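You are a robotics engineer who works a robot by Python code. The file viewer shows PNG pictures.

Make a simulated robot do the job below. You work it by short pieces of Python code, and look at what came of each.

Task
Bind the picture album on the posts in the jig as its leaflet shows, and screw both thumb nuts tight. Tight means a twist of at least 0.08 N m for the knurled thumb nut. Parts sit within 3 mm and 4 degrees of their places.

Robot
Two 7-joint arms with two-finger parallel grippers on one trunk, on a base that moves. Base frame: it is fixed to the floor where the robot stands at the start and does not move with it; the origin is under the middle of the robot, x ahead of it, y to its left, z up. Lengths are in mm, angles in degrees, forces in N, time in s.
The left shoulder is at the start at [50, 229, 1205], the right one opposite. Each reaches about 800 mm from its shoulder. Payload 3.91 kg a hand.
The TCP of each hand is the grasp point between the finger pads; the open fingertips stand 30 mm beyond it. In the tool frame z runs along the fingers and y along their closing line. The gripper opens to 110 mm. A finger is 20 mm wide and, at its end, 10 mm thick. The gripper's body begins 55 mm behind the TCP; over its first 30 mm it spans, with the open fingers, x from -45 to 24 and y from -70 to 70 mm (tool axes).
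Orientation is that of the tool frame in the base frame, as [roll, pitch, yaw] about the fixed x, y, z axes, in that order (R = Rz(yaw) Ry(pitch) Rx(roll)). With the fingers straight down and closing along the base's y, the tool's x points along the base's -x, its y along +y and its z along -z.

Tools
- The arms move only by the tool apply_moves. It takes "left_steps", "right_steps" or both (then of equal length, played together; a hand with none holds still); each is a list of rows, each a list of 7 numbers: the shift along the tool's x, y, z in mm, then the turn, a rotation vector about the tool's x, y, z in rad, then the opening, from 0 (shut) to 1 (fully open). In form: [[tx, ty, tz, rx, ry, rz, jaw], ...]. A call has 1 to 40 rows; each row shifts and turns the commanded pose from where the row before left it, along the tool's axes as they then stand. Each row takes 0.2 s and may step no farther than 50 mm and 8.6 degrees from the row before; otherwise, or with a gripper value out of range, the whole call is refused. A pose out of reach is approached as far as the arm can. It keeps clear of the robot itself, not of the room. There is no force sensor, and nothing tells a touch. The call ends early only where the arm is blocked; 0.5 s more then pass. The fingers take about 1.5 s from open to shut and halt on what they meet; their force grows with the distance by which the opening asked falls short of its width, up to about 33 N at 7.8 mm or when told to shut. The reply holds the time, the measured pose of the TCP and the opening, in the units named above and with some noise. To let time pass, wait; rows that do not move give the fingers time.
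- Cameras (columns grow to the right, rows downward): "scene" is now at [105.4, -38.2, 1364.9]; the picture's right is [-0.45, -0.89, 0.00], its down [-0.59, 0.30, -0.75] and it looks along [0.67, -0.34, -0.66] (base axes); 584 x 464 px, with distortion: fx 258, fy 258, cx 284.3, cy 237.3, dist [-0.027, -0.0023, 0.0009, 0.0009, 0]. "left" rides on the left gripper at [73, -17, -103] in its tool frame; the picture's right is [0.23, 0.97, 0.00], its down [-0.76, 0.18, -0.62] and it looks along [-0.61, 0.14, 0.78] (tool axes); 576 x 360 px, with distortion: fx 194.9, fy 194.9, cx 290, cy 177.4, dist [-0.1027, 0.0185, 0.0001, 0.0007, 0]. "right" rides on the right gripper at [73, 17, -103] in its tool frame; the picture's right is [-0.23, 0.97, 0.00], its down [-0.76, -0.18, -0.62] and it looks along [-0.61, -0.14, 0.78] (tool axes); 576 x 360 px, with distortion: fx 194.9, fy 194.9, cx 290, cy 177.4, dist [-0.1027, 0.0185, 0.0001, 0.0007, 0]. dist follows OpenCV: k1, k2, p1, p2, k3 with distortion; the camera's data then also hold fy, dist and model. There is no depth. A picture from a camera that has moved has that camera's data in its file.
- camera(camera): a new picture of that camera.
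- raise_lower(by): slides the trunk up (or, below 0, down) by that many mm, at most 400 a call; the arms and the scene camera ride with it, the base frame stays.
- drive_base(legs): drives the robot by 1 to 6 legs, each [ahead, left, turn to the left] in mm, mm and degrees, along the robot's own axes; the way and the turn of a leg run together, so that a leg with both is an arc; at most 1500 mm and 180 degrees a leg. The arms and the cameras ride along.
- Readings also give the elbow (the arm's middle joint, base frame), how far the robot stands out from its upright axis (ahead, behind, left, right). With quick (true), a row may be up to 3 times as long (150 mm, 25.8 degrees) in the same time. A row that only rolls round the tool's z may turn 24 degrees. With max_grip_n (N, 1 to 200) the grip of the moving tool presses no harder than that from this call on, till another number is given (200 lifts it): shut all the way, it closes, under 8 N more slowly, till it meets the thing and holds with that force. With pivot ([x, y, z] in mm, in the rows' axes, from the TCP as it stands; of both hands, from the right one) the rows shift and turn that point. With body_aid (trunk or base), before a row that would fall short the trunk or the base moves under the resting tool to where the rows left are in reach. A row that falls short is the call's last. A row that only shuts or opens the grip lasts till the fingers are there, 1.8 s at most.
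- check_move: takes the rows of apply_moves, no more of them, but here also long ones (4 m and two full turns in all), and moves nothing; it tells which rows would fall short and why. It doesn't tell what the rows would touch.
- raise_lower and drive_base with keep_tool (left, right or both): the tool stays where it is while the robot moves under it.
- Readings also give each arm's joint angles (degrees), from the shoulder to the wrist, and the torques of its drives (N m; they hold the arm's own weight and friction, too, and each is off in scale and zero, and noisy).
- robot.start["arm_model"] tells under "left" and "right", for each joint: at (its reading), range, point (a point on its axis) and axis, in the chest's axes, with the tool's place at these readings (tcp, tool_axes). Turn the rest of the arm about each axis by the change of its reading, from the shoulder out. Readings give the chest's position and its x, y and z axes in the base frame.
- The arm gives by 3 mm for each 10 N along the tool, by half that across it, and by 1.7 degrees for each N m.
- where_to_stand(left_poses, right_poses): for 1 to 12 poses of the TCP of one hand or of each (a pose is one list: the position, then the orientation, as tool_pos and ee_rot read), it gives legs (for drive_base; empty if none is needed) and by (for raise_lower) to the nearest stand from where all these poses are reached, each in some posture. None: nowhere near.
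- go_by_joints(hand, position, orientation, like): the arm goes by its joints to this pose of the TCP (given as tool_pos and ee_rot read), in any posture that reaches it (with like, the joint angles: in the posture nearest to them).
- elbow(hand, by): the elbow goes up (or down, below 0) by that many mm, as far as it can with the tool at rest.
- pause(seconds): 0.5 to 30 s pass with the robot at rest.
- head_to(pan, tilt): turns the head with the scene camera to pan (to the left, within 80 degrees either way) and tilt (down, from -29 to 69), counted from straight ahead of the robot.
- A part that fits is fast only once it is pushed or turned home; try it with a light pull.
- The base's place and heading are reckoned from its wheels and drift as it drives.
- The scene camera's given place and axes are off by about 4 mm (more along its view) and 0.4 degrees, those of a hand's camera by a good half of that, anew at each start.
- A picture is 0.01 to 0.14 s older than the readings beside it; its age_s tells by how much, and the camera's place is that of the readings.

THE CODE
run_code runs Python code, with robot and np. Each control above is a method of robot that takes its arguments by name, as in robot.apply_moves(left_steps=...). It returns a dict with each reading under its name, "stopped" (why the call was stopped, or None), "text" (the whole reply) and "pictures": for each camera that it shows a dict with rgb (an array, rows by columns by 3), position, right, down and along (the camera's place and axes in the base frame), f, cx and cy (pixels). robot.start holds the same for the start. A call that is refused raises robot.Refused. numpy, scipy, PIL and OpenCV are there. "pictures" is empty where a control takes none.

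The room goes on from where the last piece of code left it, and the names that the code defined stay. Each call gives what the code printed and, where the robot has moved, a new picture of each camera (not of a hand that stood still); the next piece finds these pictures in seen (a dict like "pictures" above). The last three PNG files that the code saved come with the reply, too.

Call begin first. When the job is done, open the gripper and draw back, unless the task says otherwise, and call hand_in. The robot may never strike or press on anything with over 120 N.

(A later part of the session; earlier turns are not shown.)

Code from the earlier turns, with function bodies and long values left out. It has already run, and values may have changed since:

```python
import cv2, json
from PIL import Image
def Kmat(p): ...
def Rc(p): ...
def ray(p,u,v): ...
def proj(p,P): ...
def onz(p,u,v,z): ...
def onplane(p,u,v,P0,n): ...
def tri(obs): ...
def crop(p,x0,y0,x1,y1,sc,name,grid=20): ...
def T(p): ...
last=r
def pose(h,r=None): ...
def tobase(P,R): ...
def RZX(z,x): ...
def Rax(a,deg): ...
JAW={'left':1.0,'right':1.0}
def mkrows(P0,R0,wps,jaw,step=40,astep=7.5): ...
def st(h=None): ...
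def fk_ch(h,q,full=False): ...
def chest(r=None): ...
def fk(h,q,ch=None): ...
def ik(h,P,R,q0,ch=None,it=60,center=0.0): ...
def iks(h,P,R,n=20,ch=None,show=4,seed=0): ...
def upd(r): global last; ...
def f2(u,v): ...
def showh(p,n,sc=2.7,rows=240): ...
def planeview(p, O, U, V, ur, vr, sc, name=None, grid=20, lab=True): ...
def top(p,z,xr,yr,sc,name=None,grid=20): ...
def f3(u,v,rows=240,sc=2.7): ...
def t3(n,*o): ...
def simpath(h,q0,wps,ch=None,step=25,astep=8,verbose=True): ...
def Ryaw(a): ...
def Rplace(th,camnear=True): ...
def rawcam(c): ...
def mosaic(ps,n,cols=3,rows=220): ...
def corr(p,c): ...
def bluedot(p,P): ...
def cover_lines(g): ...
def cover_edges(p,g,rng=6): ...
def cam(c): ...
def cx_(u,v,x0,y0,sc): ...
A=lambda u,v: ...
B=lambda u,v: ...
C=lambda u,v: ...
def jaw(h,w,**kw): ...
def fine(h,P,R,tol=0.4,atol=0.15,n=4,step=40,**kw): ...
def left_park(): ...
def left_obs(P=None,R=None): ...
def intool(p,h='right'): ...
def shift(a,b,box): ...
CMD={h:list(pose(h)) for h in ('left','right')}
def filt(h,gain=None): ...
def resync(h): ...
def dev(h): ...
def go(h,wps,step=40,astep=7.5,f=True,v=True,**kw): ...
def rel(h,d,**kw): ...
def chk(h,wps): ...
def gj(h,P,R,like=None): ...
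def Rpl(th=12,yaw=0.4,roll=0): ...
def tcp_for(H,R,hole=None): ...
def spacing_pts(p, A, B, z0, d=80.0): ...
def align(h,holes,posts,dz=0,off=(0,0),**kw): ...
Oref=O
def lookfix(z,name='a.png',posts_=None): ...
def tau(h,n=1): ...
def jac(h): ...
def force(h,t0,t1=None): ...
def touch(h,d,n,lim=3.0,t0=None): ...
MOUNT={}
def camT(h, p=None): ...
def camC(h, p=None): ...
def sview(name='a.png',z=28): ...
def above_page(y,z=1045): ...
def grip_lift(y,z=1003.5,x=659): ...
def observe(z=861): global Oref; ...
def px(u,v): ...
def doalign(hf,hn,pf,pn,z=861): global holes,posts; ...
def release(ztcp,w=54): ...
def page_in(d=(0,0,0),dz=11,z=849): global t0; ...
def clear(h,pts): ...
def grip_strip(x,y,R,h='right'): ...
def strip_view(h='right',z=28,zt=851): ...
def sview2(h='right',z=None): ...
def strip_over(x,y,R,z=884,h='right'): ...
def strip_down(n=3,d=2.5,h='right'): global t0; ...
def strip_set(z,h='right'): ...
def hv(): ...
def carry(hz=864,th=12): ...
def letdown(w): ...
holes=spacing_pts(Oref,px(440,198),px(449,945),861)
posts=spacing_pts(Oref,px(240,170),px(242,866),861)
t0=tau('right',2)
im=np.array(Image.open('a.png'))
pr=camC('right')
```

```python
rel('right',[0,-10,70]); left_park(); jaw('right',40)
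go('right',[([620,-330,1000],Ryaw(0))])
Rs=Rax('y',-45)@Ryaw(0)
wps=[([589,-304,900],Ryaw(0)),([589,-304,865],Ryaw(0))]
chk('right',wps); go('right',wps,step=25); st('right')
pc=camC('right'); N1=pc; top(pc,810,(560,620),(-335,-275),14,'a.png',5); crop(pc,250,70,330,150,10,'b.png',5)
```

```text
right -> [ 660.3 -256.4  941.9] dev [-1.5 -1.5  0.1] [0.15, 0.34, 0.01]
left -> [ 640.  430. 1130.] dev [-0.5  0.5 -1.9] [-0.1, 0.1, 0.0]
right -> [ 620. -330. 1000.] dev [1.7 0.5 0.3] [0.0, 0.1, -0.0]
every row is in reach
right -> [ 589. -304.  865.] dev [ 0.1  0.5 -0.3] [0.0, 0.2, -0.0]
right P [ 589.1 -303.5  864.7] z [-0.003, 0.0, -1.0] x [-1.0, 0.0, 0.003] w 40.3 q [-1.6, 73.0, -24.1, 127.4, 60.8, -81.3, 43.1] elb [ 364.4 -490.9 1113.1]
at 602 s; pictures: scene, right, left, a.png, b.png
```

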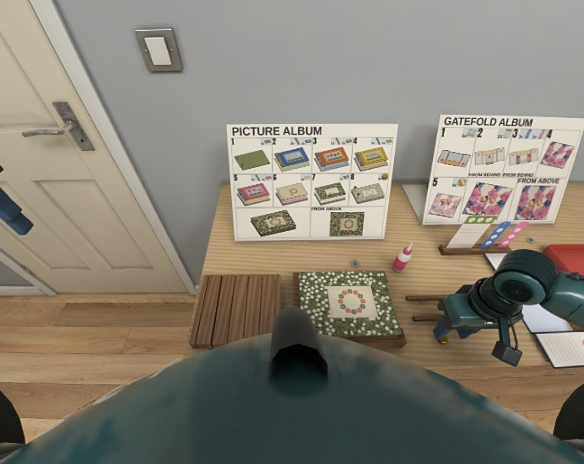

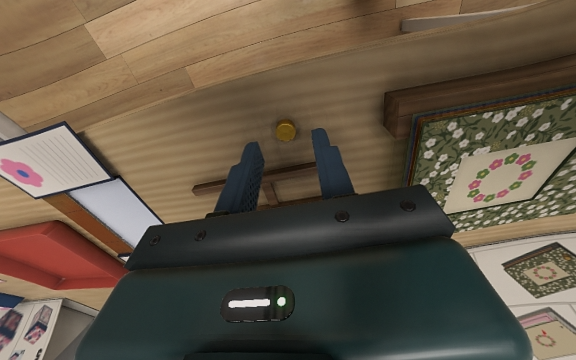

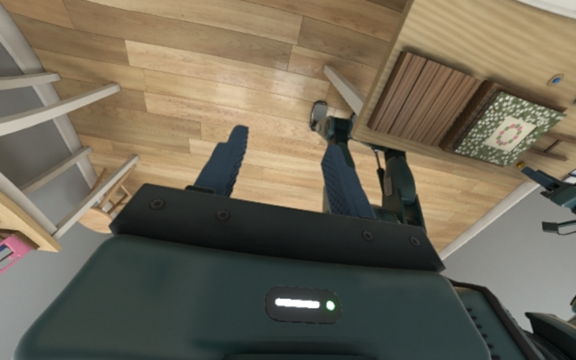

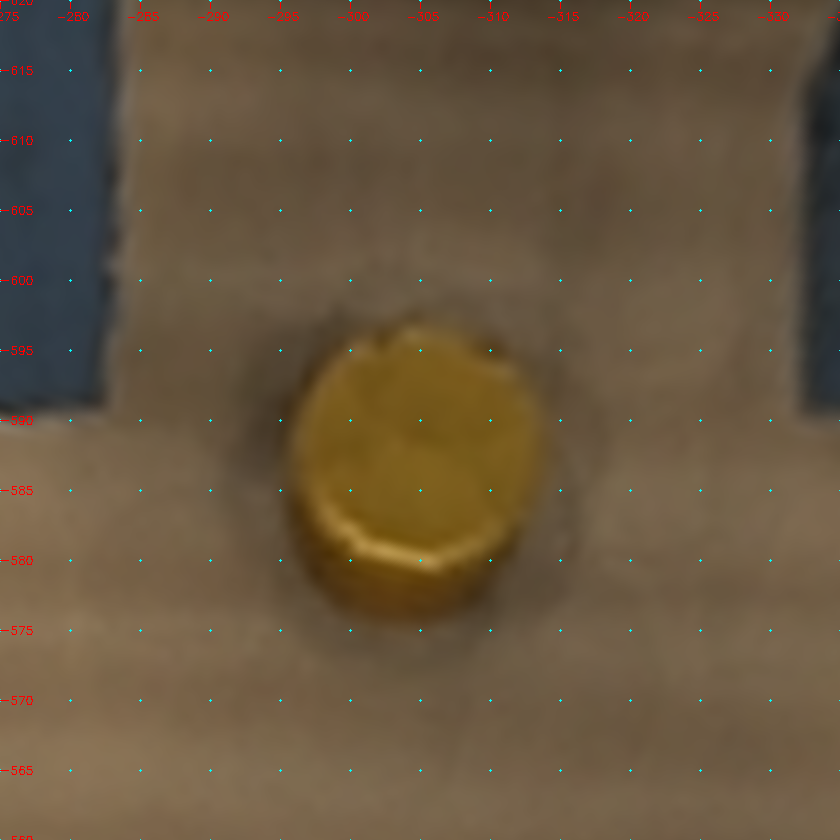

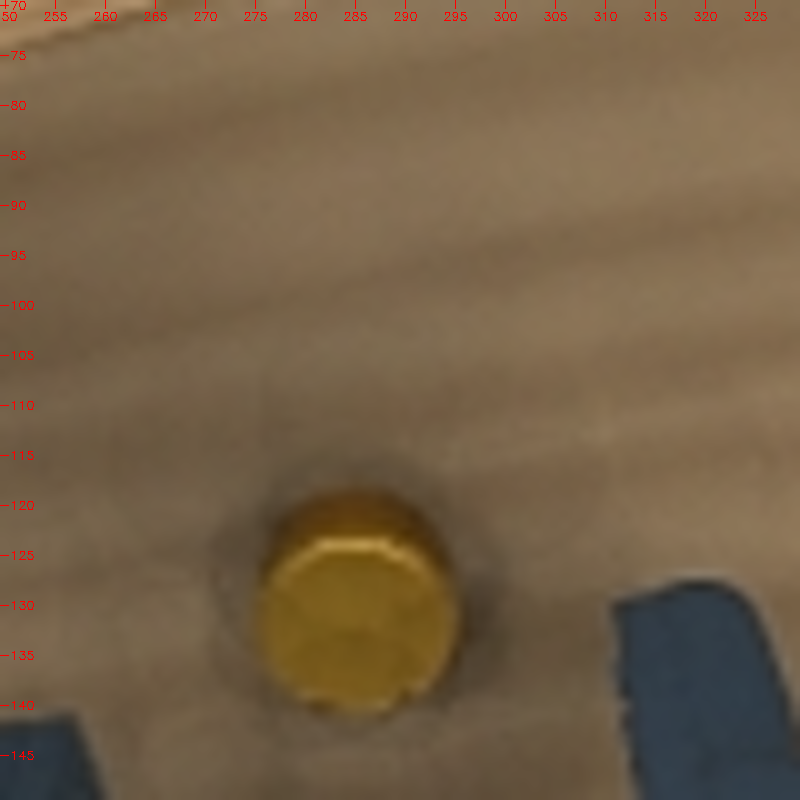

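```python
jaw('right',32); go('right',[([588,-305.2,845],Ryaw(0))],step=10); rel('right',[0,0,-13.5],step=4,f=False)
def nutview(z=22,name='a.png',h='right'):
    pt=camT(h); a=planeview(pt,[0,0,z],[0,1,0],[1,0,0],(25,-25),(-20,30),14,None,5)
    cv2.circle(a,(int(25*14),int(20*14)),9*14,(255,255,255),1)
    a=np.clip(a*1.4,0,255).astype(np.uint8)
    if name: Image.fromarray(a).save(name)
    return a
nutview();
```

```text
right -> [ 588.  -305.2  845. ] dev [ 0.7 -0.9 -0.4] [0.0, 0.2, -0.0]
right -> [ 588.1 -305.3  831.4] dev [ 1.5  0.2 -0.8] [0.0, 0.07, -0.0]
at 605 s; pictures: scene, right, a.png
```

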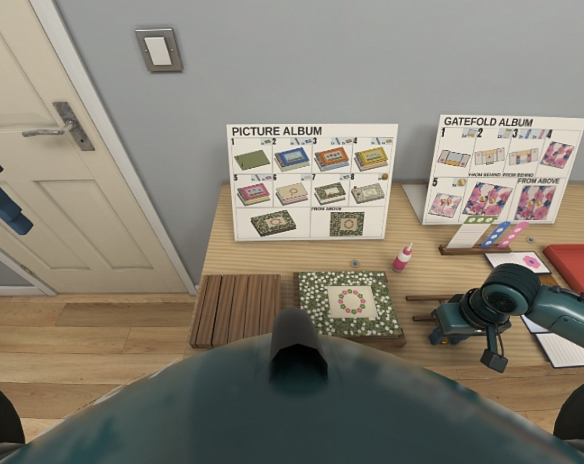

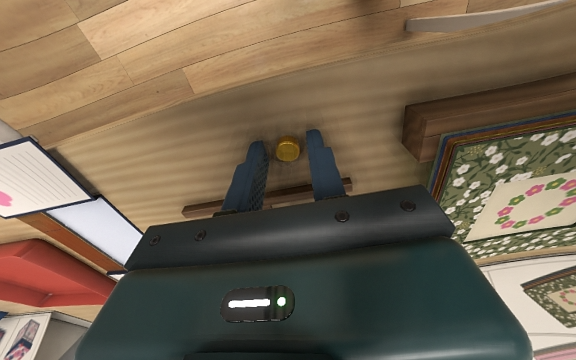

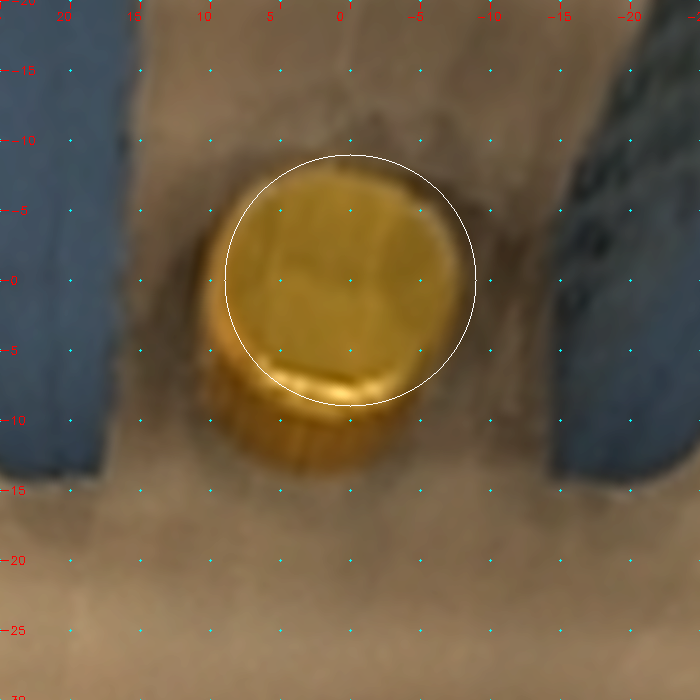

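```python
rel('right',[-0.2,0.5,0],f=False); jaw('right',0,max_grip_n=15); print(last['right_gripper_width'])
rel('right',[0,0,30],step=8); a=nutview(name=None); print(last['right_gripper_width'])
go('right',[([600,-290,950],Ryaw(0)),([700,-60,950],Ryaw(0)),([724,-15,905],Ryaw(0)),([724,-15,889],Ryaw(0))],step=30); st('right')
pc=camC('right'); b=top(pc,852,(680,730),(-40,10),14,None,5); Image.fromarray(np.hstack([a,np.clip(b*1.4,0,255).astype(np.uint8)])).save('a.png')
```

```text
right -> [ 587.9 -304.8  831.4] dev [2.1 1.3 1.1] [0.0, 0.17, -0.0]
17.6
right -> [ 587.9 -304.8  861.4] dev [-0.1  0.5  0.4] [0.0, 0.07, -0.0]
17.6
right -> [724. -15. 889.] dev [-0.5  0.7  0.4] [0.2, -0.4, 0.1]
right P [723.5 -14.3 889.4] z [0.007, 0.004, -1.0] x [-1.0, -0.002, -0.007] w 17.6 q [60.9, 21.4, -77.0, 96.5, 63.1, -94.0, 71.0] elb [ 611.5 -292.7 1066.8]
at 611 s; pictures: scene, right, a.png
```

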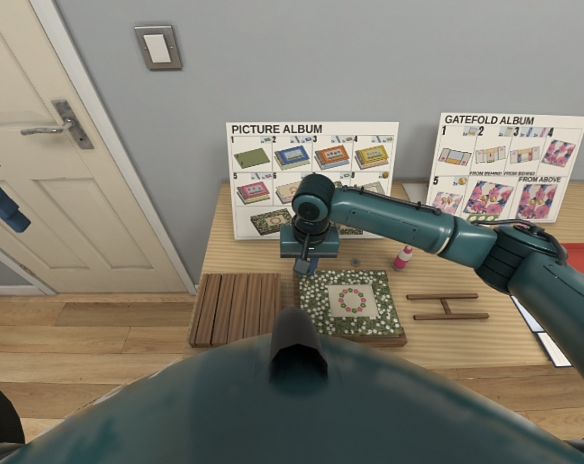

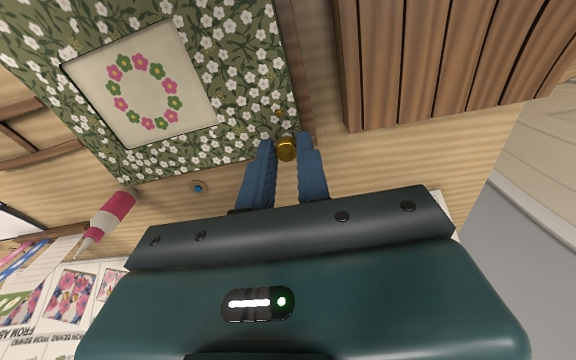

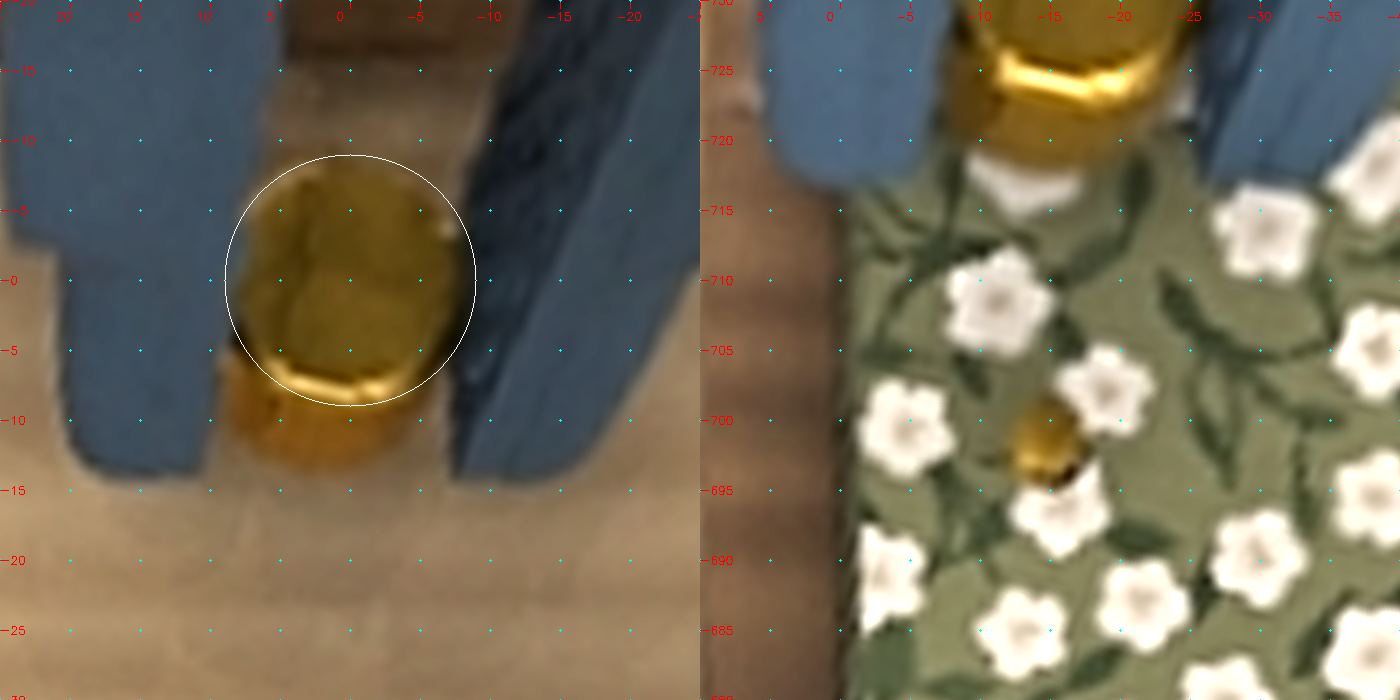

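```python
go('right',[([700.1,-15.7,889],Ryaw(0))],step=8,f=False); rel('right',[0,0,-2.5],f=False)
t0=tau('right',3); touch('right',[0,0,-1],10,lim=3,t0=t0); nutview();
```

```text
right -> [700.1 -15.7 889. ] dev [-0.8  1.1 -1. ] [0.2, -0.4, 0.1]
right -> [700.1 -15.7 886.5] dev [-0.4  0.2  0.2] [0.2, -0.4, 0.0]
[700.1 -15.7 885.5] dev [ 0.4  0.4 -0. ] F [-0.4 -0.2  0.7]
[700.1 -15.7 884.5] dev [-0.4  0.2 -0. ] F [-0.3 -0.1  0.7]
[700.1 -15.7 883.5] dev [-0.3  0.5 -0.1] F [-0.4 -0.2  0.6]
[700.1 -15.7 882.5] dev [ 0.7 -0.4 -0.4] F [-0.2 -0.   0.5]
[700.1 -15.7 881.5] dev [-0.4  0.4 -0.5] F [-0.2  0.3 -0.9]
[700.1 -15.7 880.5] dev [-0.4  0.4  0.5] F [-0.7 -0.1 -0.6]
[700.1 -15.7 879.5] dev [-0.4  0.4  1.5] F [-2.8 -0.8  2.3]
[700.1 -15.7 878.5] dev [-0.3  0.5  2.5] F [-4.  -1.4  5.6]
at 619 s; pictures: scene, right, a.png
```

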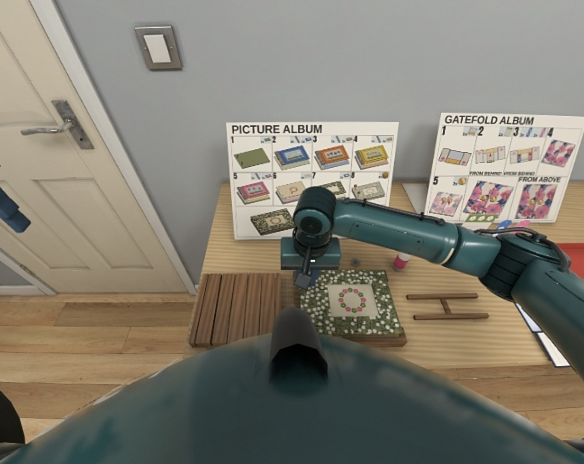

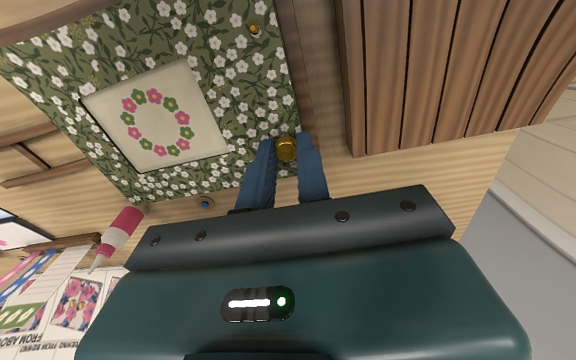

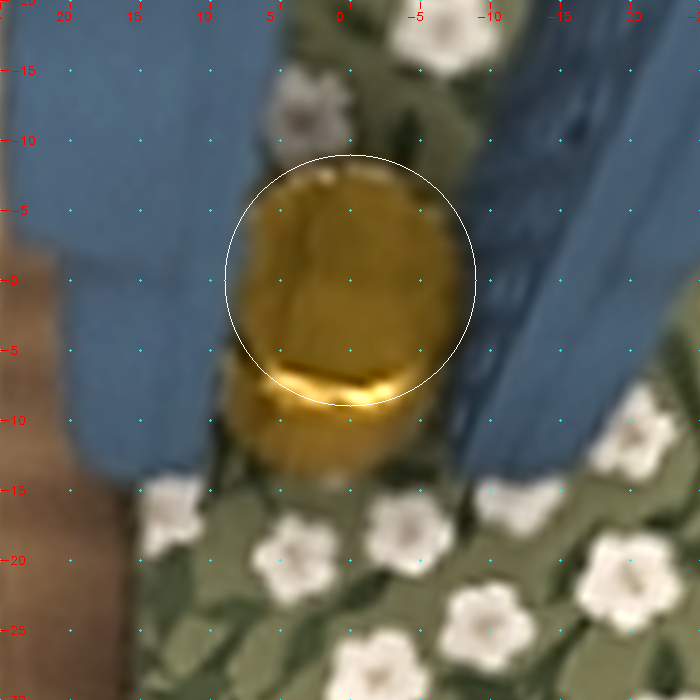

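```python
YAW={'right':0.}
def spin(deg,h='right',dz=0.,rs=15):
    # deg>0: clockwise seen from above (about the tool's +z); dz: world z change
    n=int(np.ceil(abs(deg)/rs)); rows=[[0,0,-dz/n,0,0,float(np.radians(deg/n)),JAW[h]]]*n
    r=upd(robot.apply_moves(**{h+'_steps':rows}))
    P,R=CMD[h]; CMD[h]=[P-R[:,2]*dz,R@Rax('z',deg)]; YAW[h]-=deg
    if r['stopped'] or 'out of reach' in r['text']: raise RuntimeError('spin ended early')
    return r
def rep(h='right'):
    print('yaw %.0f'%YAW[h],'cmd',CMD[h][0],'dev',dev(h)[0],np.round(dev(h)[1],1).tolist(),'q7',last[h+'_joint angles'][6],'tau',last[h+'_joint torques'],'F',force(h,t0),'w',last[h+'_gripper_width'])
rel('right',[0,0,0.8],f=False); rep()
for i in range(3): spin(30); rep()
nutview();
```

```text
right -> [700.1 -15.7 879.3] dev [-0.3  0.5  1.7] [0.2, -0.3, 0.1]
yaw 0 cmd [700.1 -15.7 879.3] dev [-0.3  0.5  1.7] [0.2, -0.3, 0.1] q7 74.0 tau [11.8, -0.19, 4.98, 1.02, -0.52, 0.56, 0.11] F [-3.3 -1.1  4.2] w 17.5
yaw -30 cmd [700.1 -15.7 879.3] dev [-0.3  0.5  1.6] [0.2, -0.2, 0.2] q7 102.4 tau [10.41, -0.26, 4.67, 1.92, -0.22, 0.31, 0.14] F [-1.2 -0.3  3.9] w 17.5
yaw -60 cmd [700.1 -15.7 879.3] dev [-0.3  0.5  1.5] [0.1, 0.1, 0.4] q7 130.2 tau [11.81, -1.19, 5.53, 1.73, -0.51, 0.48, 0.17] F [-2.9 -0.8  2. ] w 17.5
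yaw -90 cmd [700.1 -15.7 879.3] dev [-0.4  0.4  1.4] [-0.1, 0.1, 0.2] q7 157.4 tau [11.53, -1.25, 5.26, 2.15, -0.43, 0.48, 0.16] F [-2.4 -0.8  2. ] w 17.5
at 624 s; pictures: scene, right, a.png
```

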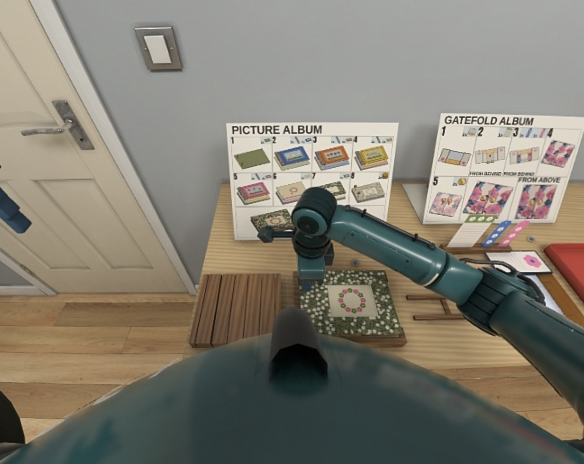

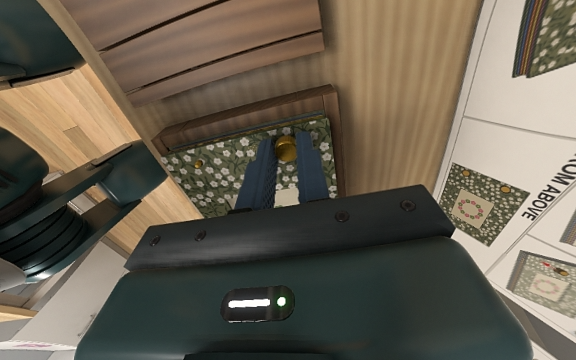

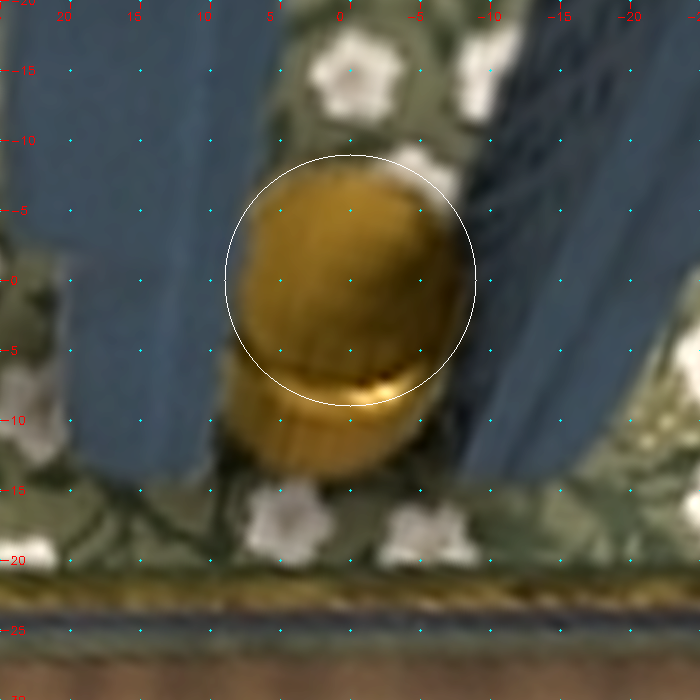

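```python
def setz(z,h='right'): return rel(h,[0,0,z-CMD[h][0][2]],f=False,v=False)
setz(880.6); jaw('right',28); upd(robot.pause(seconds=0.5)); a=nutview(name=None)
spin(-315,rs=22); setz(880.3); b=nutview(name=None); t0=tau('right',2); rep()
Image.fromarray(np.hstack([a,b])).save('a.png')
```

```text
yaw 225 cmd [700.1 -15.7 880.3] dev [-0.5  0.8  1.2] [-0.1, 0.0, -0.1] q7 -144.4 tau [12.8, 0.4, 5.77, 0.86, 0.01, 0.14, 0.1] F [ 0.1  0.2 -0.2] w 27.9
at 630 s; pictures: scene, right, a.png
```

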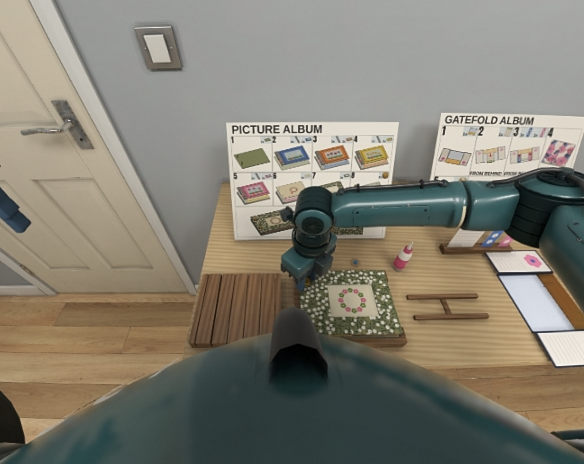

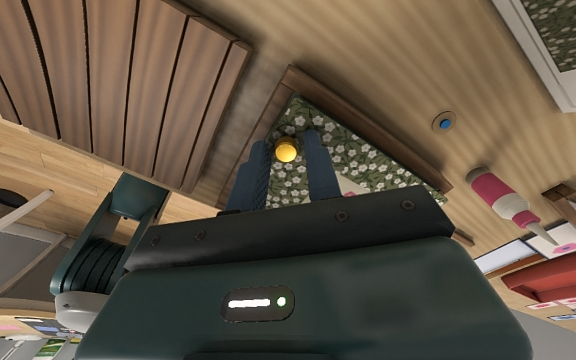

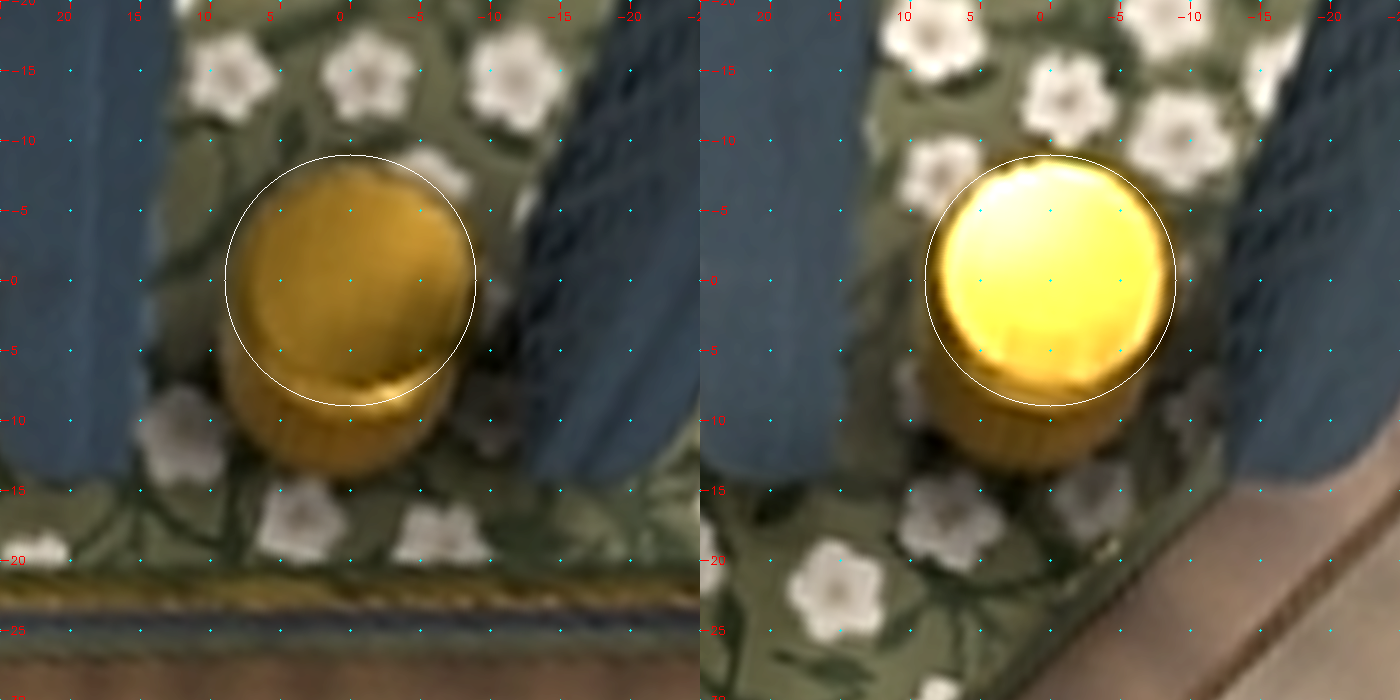

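```python
def stroke(total=315,step=45,lim=0.30,h='right',pitch=1.0):
    jaw(h,0,max_grip_n=15); out=[]
    for i in range(int(total/step)):
        spin(step,h,dz=-pitch*step/360); t7=last[h+'_joint torques'][6]; out.append((round(YAW[h]),t7,round(float(pose(h)[0][2]),1),round(float(force(h,t0)[2]),1)))
        if t7>lim: print(out); return True
    print(out,last[h+'_gripper_width']); return False
def rewind(z,h='right',to=225):
    jaw(h,28); upd(robot.pause(seconds=0.5)); setz(z,h); spin(YAW[h]-to,h,rs=22)
tight=stroke(); nutview();
```

```text
[(180, 0.06, 880.9, -0.6), (135, 0.1, 880.8, -0.6), (90, 0.17, 881.2, -0.2), (45, 0.17, 881.5, 0.3), (0, 0.14, 880.0, -0.4), (-45, 0.13, 880.1, -0.8), (-90, 0.16, 880.4, -1.5)] 16.9
at 640 s; pictures: scene, right, a.png
```

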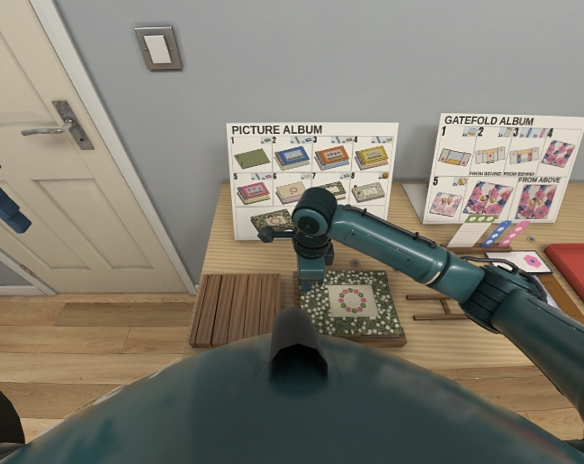

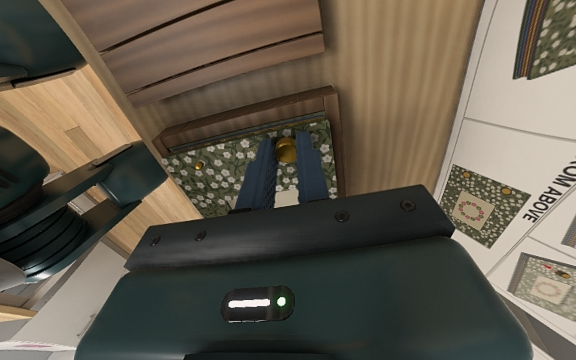

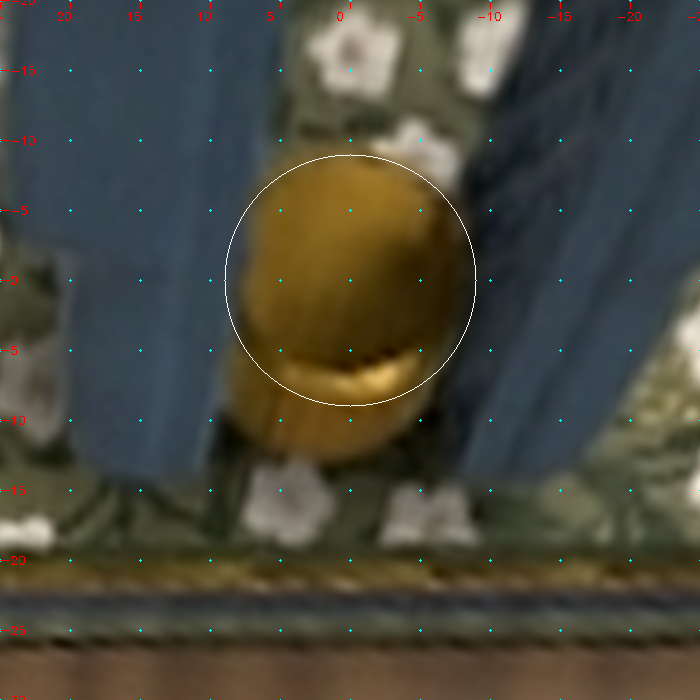

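```python
ims=[]
for k,z in enumerate((879.6,879.2)):
    rewind(z); ims.append(nutview(name=None)); t0=tau('right',2); tight=stroke()
    if tight: break
ims.append(nutview(name=None)); Image.fromarray(np.hstack(ims)[::2,::2]).save('a.png')
```

```text
[(180, 0.16, 880.4, -0.4), (135, 0.12, 880.3, 1.5), (90, 0.14, 880.2, 0.6), (45, 0.13, 880.6, -1.4), (0, 0.15, 880.5, 0.3), (-45, 0.15, 880.2, -0.4), (-90, 0.15, 880.8, 0.5)] 17.1
[(180, 0.09, 880.7, -0.4), (135, 0.13, 880.6, -0.5), (90, 0.13, 880.5, 0.2), (45, 0.1, 880.5, -1.9), (0, 0.16, 881.2, -3.0), (-45, 0.15, 881.0, -2.1), (-90, 0.15, 881.4, -1.3)] 17.4
at 671 s; pictures: scene, a.png
```

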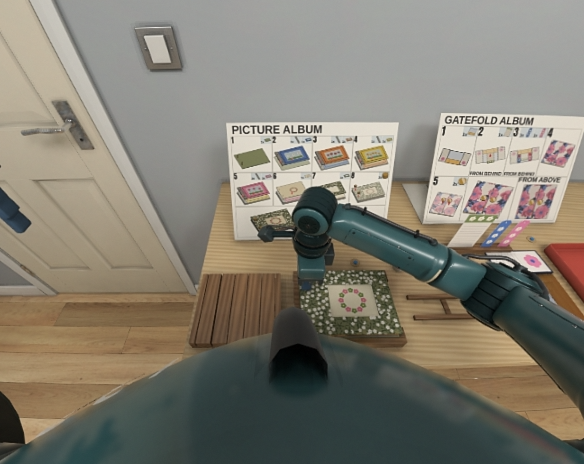

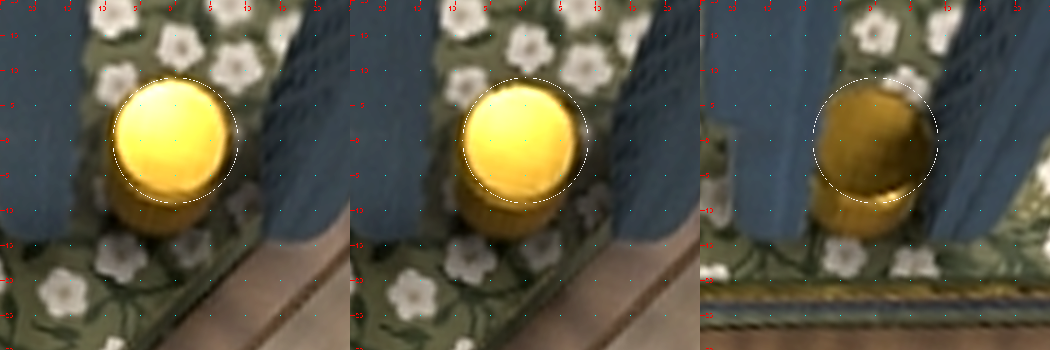

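```python
rewind(879.0); a=nutview(name=None); t0=tau('right',2); tight=stroke(step=22.5,lim=0.28)
b=nutview(name=None); Image.fromarray(np.hstack([a,b])).save('a.png'); rep()
```

```text
[(202, 0.08, 882.2, 0.1), (180, 0.16, 882.2, 0.3), (158, 0.15, 882.1, -0.1), (135, 0.17, 882.1, 0.7), (112, 0.16, 882.0, 0.2), (90, 0.1, 881.3, 0.2), (68, 0.16, 881.2, 0.7), (45, 0.1, 881.2, 0.4), (22, 0.16, 881.5, 0.4), (0, 0.16, 881.4, 0.1), (-22, 0.15, 881.4, -0.1), (-45, 0.16, 881.4, -0.2), (-68, 0.11, 881.8, -3.0), (-90, 0.14, 882.0, -1.1)] 17.2
yaw -90 cmd [700.1 -15.7 878.1] dev [ 0.3 -0.1  3.9] [0.2, 0.2, -0.5] q7 158.9 tau [12.8, -0.55, 6.01, 2.35, -0.63, 0.24, 0.14] F [-2.5  0.1 -1.1] w 17.2
at 693 s; pictures: scene, a.png
```

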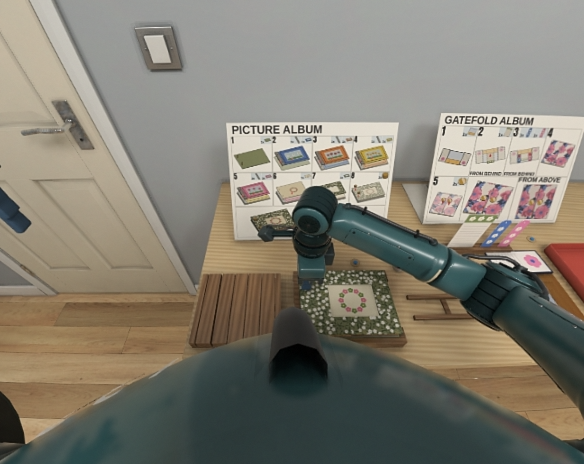

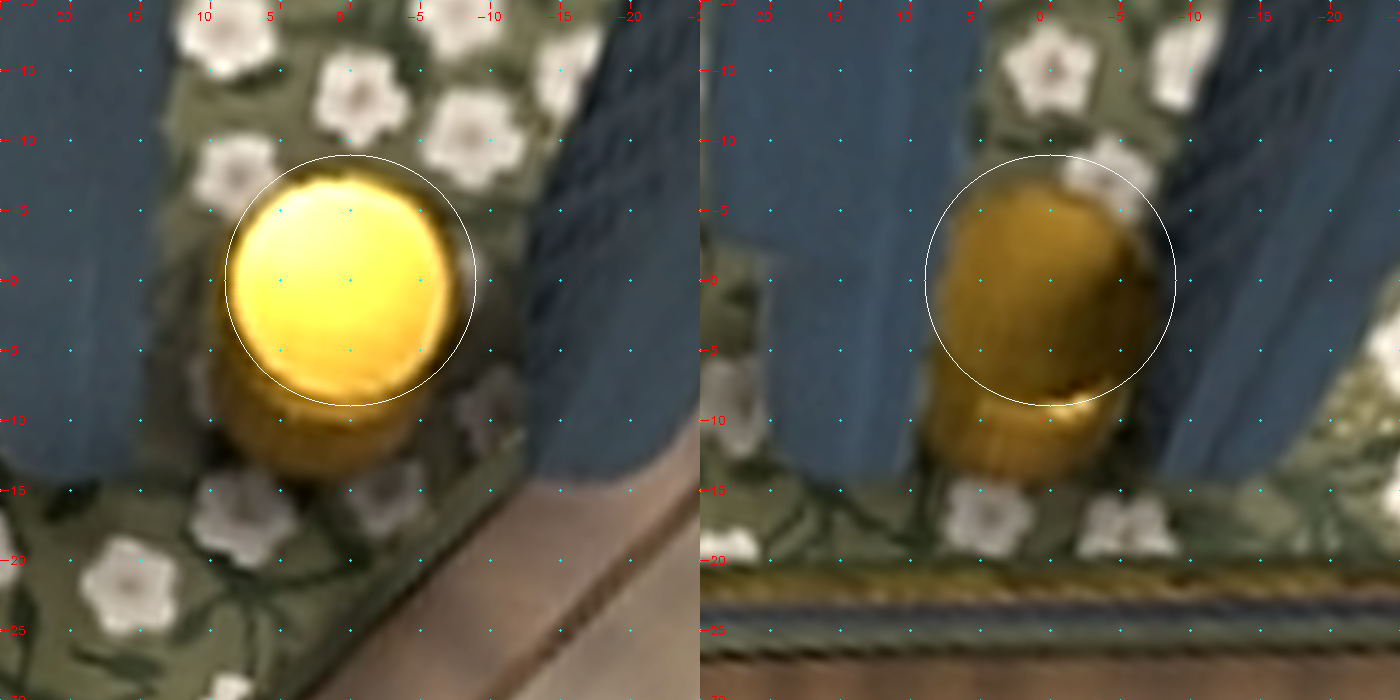

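```python
rewind(877.3); a=nutview(name=None); t0=tau('right',2); rep(); tight=stroke(step=22.5,lim=0.28)
b=nutview(name=None); Image.fromarray(np.hstack([a,b])).save('a.png'); rep()
```

```text
yaw 225 cmd [700.1 -15.7 877.3] dev [1.  1.5 3.4] [-0.2, -0.1, -0.2] q7 -144.1 tau [12.54, 0.34, 5.86, 0.84, 0.0, 0.14, 0.12] F [-0.1  0.3 -0.1] w 28.0
[(202, 0.05, 880.6, 0.5), (180, 0.16, 880.5, 0.2), (158, 0.13, 880.5, -0.7), (135, 0.2, 880.4, 0.3), (112, 0.18, 880.7, -0.6), (90, 0.21, 880.7, -0.8), (68, 0.23, 882.6, -0.4), (45, 0.07, 882.7, -0.8), (22, 0.14, 881.8, -0.8), (0, 0.2, 881.9, 0.4), (-22, 0.21, 882.0, -0.6), (-45, 0.13, 881.3, -0.1), (-68, 0.19, 881.6, -0.9), (-90, 0.18, 881.4, 1.5)] 17.3
yaw -90 cmd [700.1 -15.7 876.4] dev [-0.4  1.   5. ] [0.1, 0.2, 0.2] q7 159.0 tau [11.9, -1.22, 5.37, 1.9, -0.6, 0.53, 0.18] F [-2.7 -1.2  1.5] w 17.3
at 713 s; pictures: scene, a.png
```

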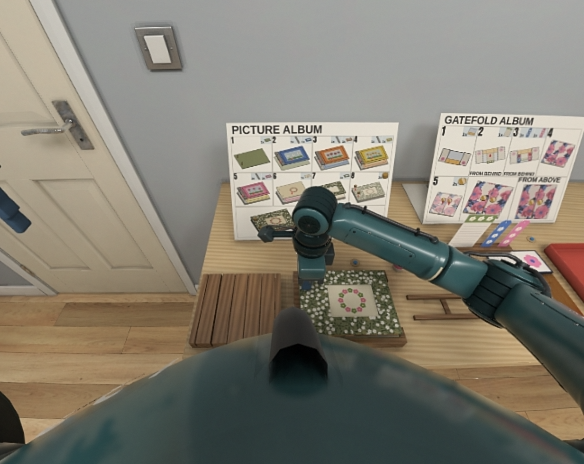

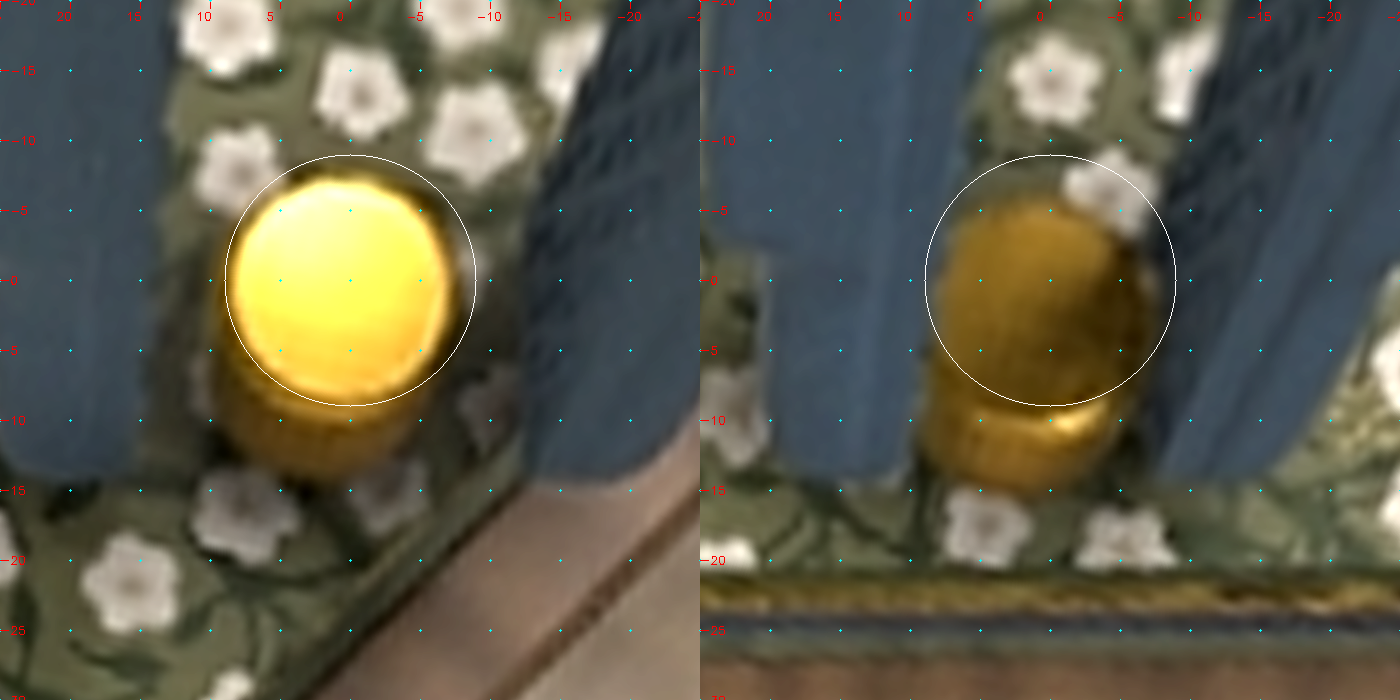

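```python
jaw('right',30); upd(robot.pause(seconds=0.5)); rel('right',[0,0,40],step=10,f=False); spin(-90,rs=22)
resync('right'); CMD['right'][1]=Ryaw(0); 
for i in range(4): rel('right',[0,-8,5])
left_obs.__doc__
Rside=RZX([0,-np.cos(np.radians(25)),-np.sin(np.radians(25))],[0,0,1])
def campose(C,target,h,up,row=90):
    # tool pose with the camera at C seeing target at picture column 285,row
    m=MOUNT[h]; d=ray(m,285,row)[1]; w=np.array(target,float)-C; w/=np.linalg.norm(w)
    A=RZX(d,[1,0,0]); B=RZX(w,up); R=B@A.T
    return np.array(C,float)-R@m['position'],R
for C in ([700,130,875],[700,150,885]):
    for up in ([0,0,1],[1,0,0],[-1,0,0]):
        P,R=campose(np.array(C,float),[700,-16,848],'left',up); print(C,up,P,np.round(R[:,2],2),np.round(R[:,0],2))
```

```text
right -> [700.1 -15.7 916.4] dev [1.  0.2 4.2] [0.1, -0.1, 0.2]
right -> [701.3 -23.2 927.3] dev [ 0.2  0.5 -2.4] [0.1, -0.2, 0.2]
right -> [701.4 -31.  931.1] dev [-0.9 -0.5  0.4] [0.05, -0.1, 0.1]
right -> [701.1 -39.2 936.2] dev [-0.6  0.1 -0.3] [0.03, -0.17, 0.07]
right -> [701.  -47.1 941.1] dev [-0.5 -0.2  0.1] [0.02, -0.02, 0.05]
[700, 130, 875] [0, 0, 1] [689.2  18.6 806.7] [ 0.  -1.   0.1] [0.  0.1 1. ]
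[700, 130, 875] [1, 0, 0] [653.1   8.1 863.4] [ 0.2 -0.9 -0.2] [1.  0.2 0. ]
[700, 130, 875] [-1, 0, 0] [746.9  12.  842.2] [-0.2 -1.  -0.1] [-1.   0.2  0. ]
[700, 150, 885] [0, 0, 1] [689.2  41.1 812.7] [ 0. -1.  0.] [0. 0. 1.]
[700, 150, 885] [1, 0, 0] [653.1  28.6 869. ] [ 0.2 -0.9 -0.2] [1.  0.2 0.1]
[700, 150, 885] [-1, 0, 0] [746.9  33.3 847.9] [-0.2 -1.  -0.2] [-1.   0.2  0.1]
at 720 s; pictures: scene, right
```

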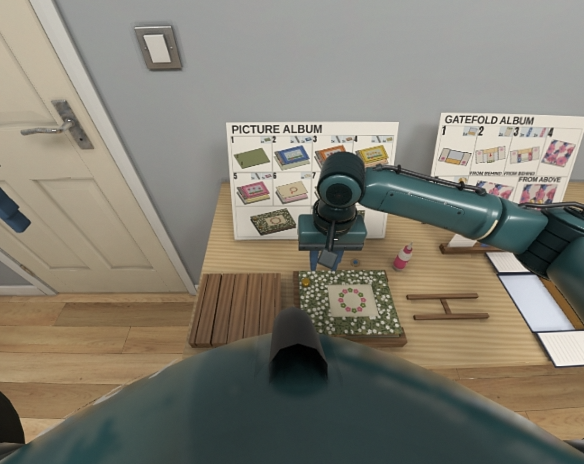

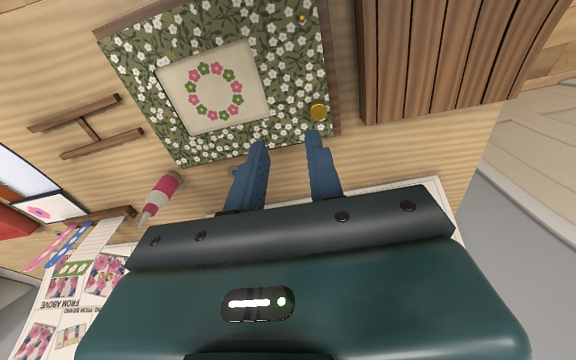

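```python
YAW['right']=0.; jaw('right',30)
go('right',[([700.3,-15.6,915],Ryaw(0))]); rel('right',[0,0,-25],step=10); spin(-225,rs=22); rel('right',[0,0,-7],step=4)
t0=tau('right',3); hit=touch('right',[0,0,-1],12,lim=3,t0=t0); ZC=CMD['right'][0][2]
rel('right',[0,0,3.2],f=False); t0=tau('right',3); rep(); nutview(z=21);
```

```text
right -> [700.3 -15.6 915. ] dev [-1.5  1.  -0.1] [0.1, 0.2, -0.4]
right -> [700.  -15.4 890. ] dev [ 0.4  0.3 -0.1] [0.08, 0.17, -0.33]
right -> [700.1 -15.4 883. ] dev [-0.  -0.5  0.7] [-0.17, 0.08, -0.28]
[700.1 -15.5 882.1] dev [-0.4  0.7  1.3] F [-0.3 -0.4  1.4]
[700.1 -15.5 881.1] dev [-1.1  0.   0.9] F [-0.3 -0.3  0.1]
[700.1 -15.5 880.1] dev [ 0.1 -0.7  0.7] F [-0.2 -0.3  0.6]
[700.1 -15.5 879.1] dev [ 0.1 -1.8  0.3] F [-0.3 -0.2  0.7]
[700.1 -15.5 878.1] dev [-0.7 -0.1  0.1] F [-0.4 -0.4  0.8]
[700.1 -15.5 877.1] dev [-0.1 -1.1 -0.4] F [-0.4 -0.3  0.7]
[700.1 -15.5 876.1] dev [ 0.7 -1.  -0.3] F [-0.1 -0.3  0.8]
[700.1 -15.5 875.1] dev [-0.6 -0.3  0.5] F [ 0.  -0.1  1. ]
[700.1 -15.5 874.1] dev [-0.6 -0.3  1.4] F [-0.6 -0.6  3.1]
right -> [700.1 -15.5 877.3] dev [-0.3 -0.5 -0.2] [-0.14, 0.07, -0.24]
yaw 225 cmd [700.1 -15.5 877.3] dev [-0.1 -0.7 -0.2] [-0.1, 0.1, -0.2] q7 -143.9 tau [13.03, -0.29, 5.82, 0.7, 0.03, 0.16, 0.1] F [ 0.  -0.1  0.2] w 30.1
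at 732 s; pictures: scene, right, a.png
```

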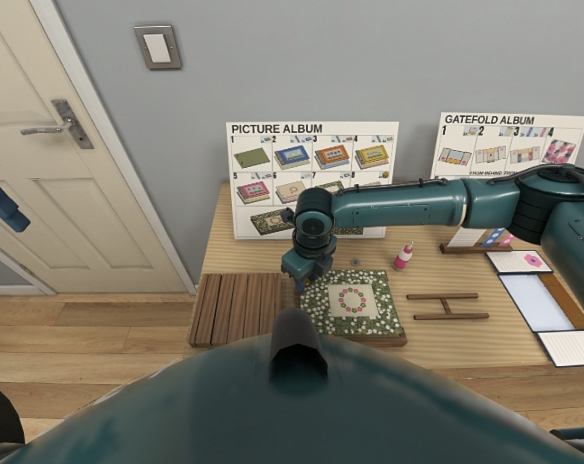

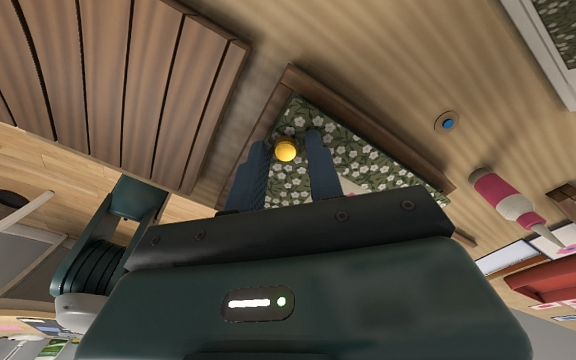

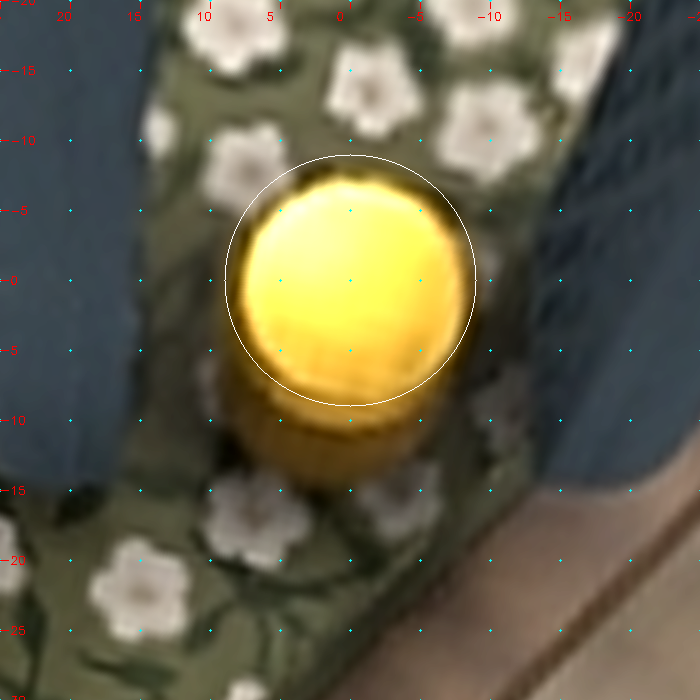

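```python
def t7(h='right',n=3):
    v=[last[h+'_joint torques'][6]]
    for i in range(n-1): upd(robot.pause(seconds=0.5)); v.append(last[h+'_joint torques'][6])
    return round(float(np.mean(v)),3)
base=[]
for i in range(3): spin(6); base.append(t7())
print('open',base)
jaw('right',0,max_grip_n=15); print(last['right_gripper_width'],t7())
for i in range(8):
    spin(8); v=t7(); print(round(YAW['right']),v,last['right_gripper_width'],np.round(dev('right')[1],2).tolist())
    if v>np.mean(base)+0.2: break
nutview();
```

```text
open [0.1, 0.087, 0.117]
17.6 0.08
199 0.097 16.9 [-0.16, 0.09, -0.04]
191 0.14 17.0 [-0.14, 0.11, -0.14]
183 0.203 16.8 [-0.01, 0.03, -0.04]
175 0.16 17.4 [-0.19, 0.15, 0.16]
167 0.123 17.0 [-0.06, 0.15, 0.06]
159 0.163 17.1 [0.03, 0.02, 0.06]
151 0.177 17.0 [0.01, 0.15, 0.16]
143 0.17 17.4 [-0.02, 0.07, 0.26]
at 756 s; pictures: scene, right, a.png
```

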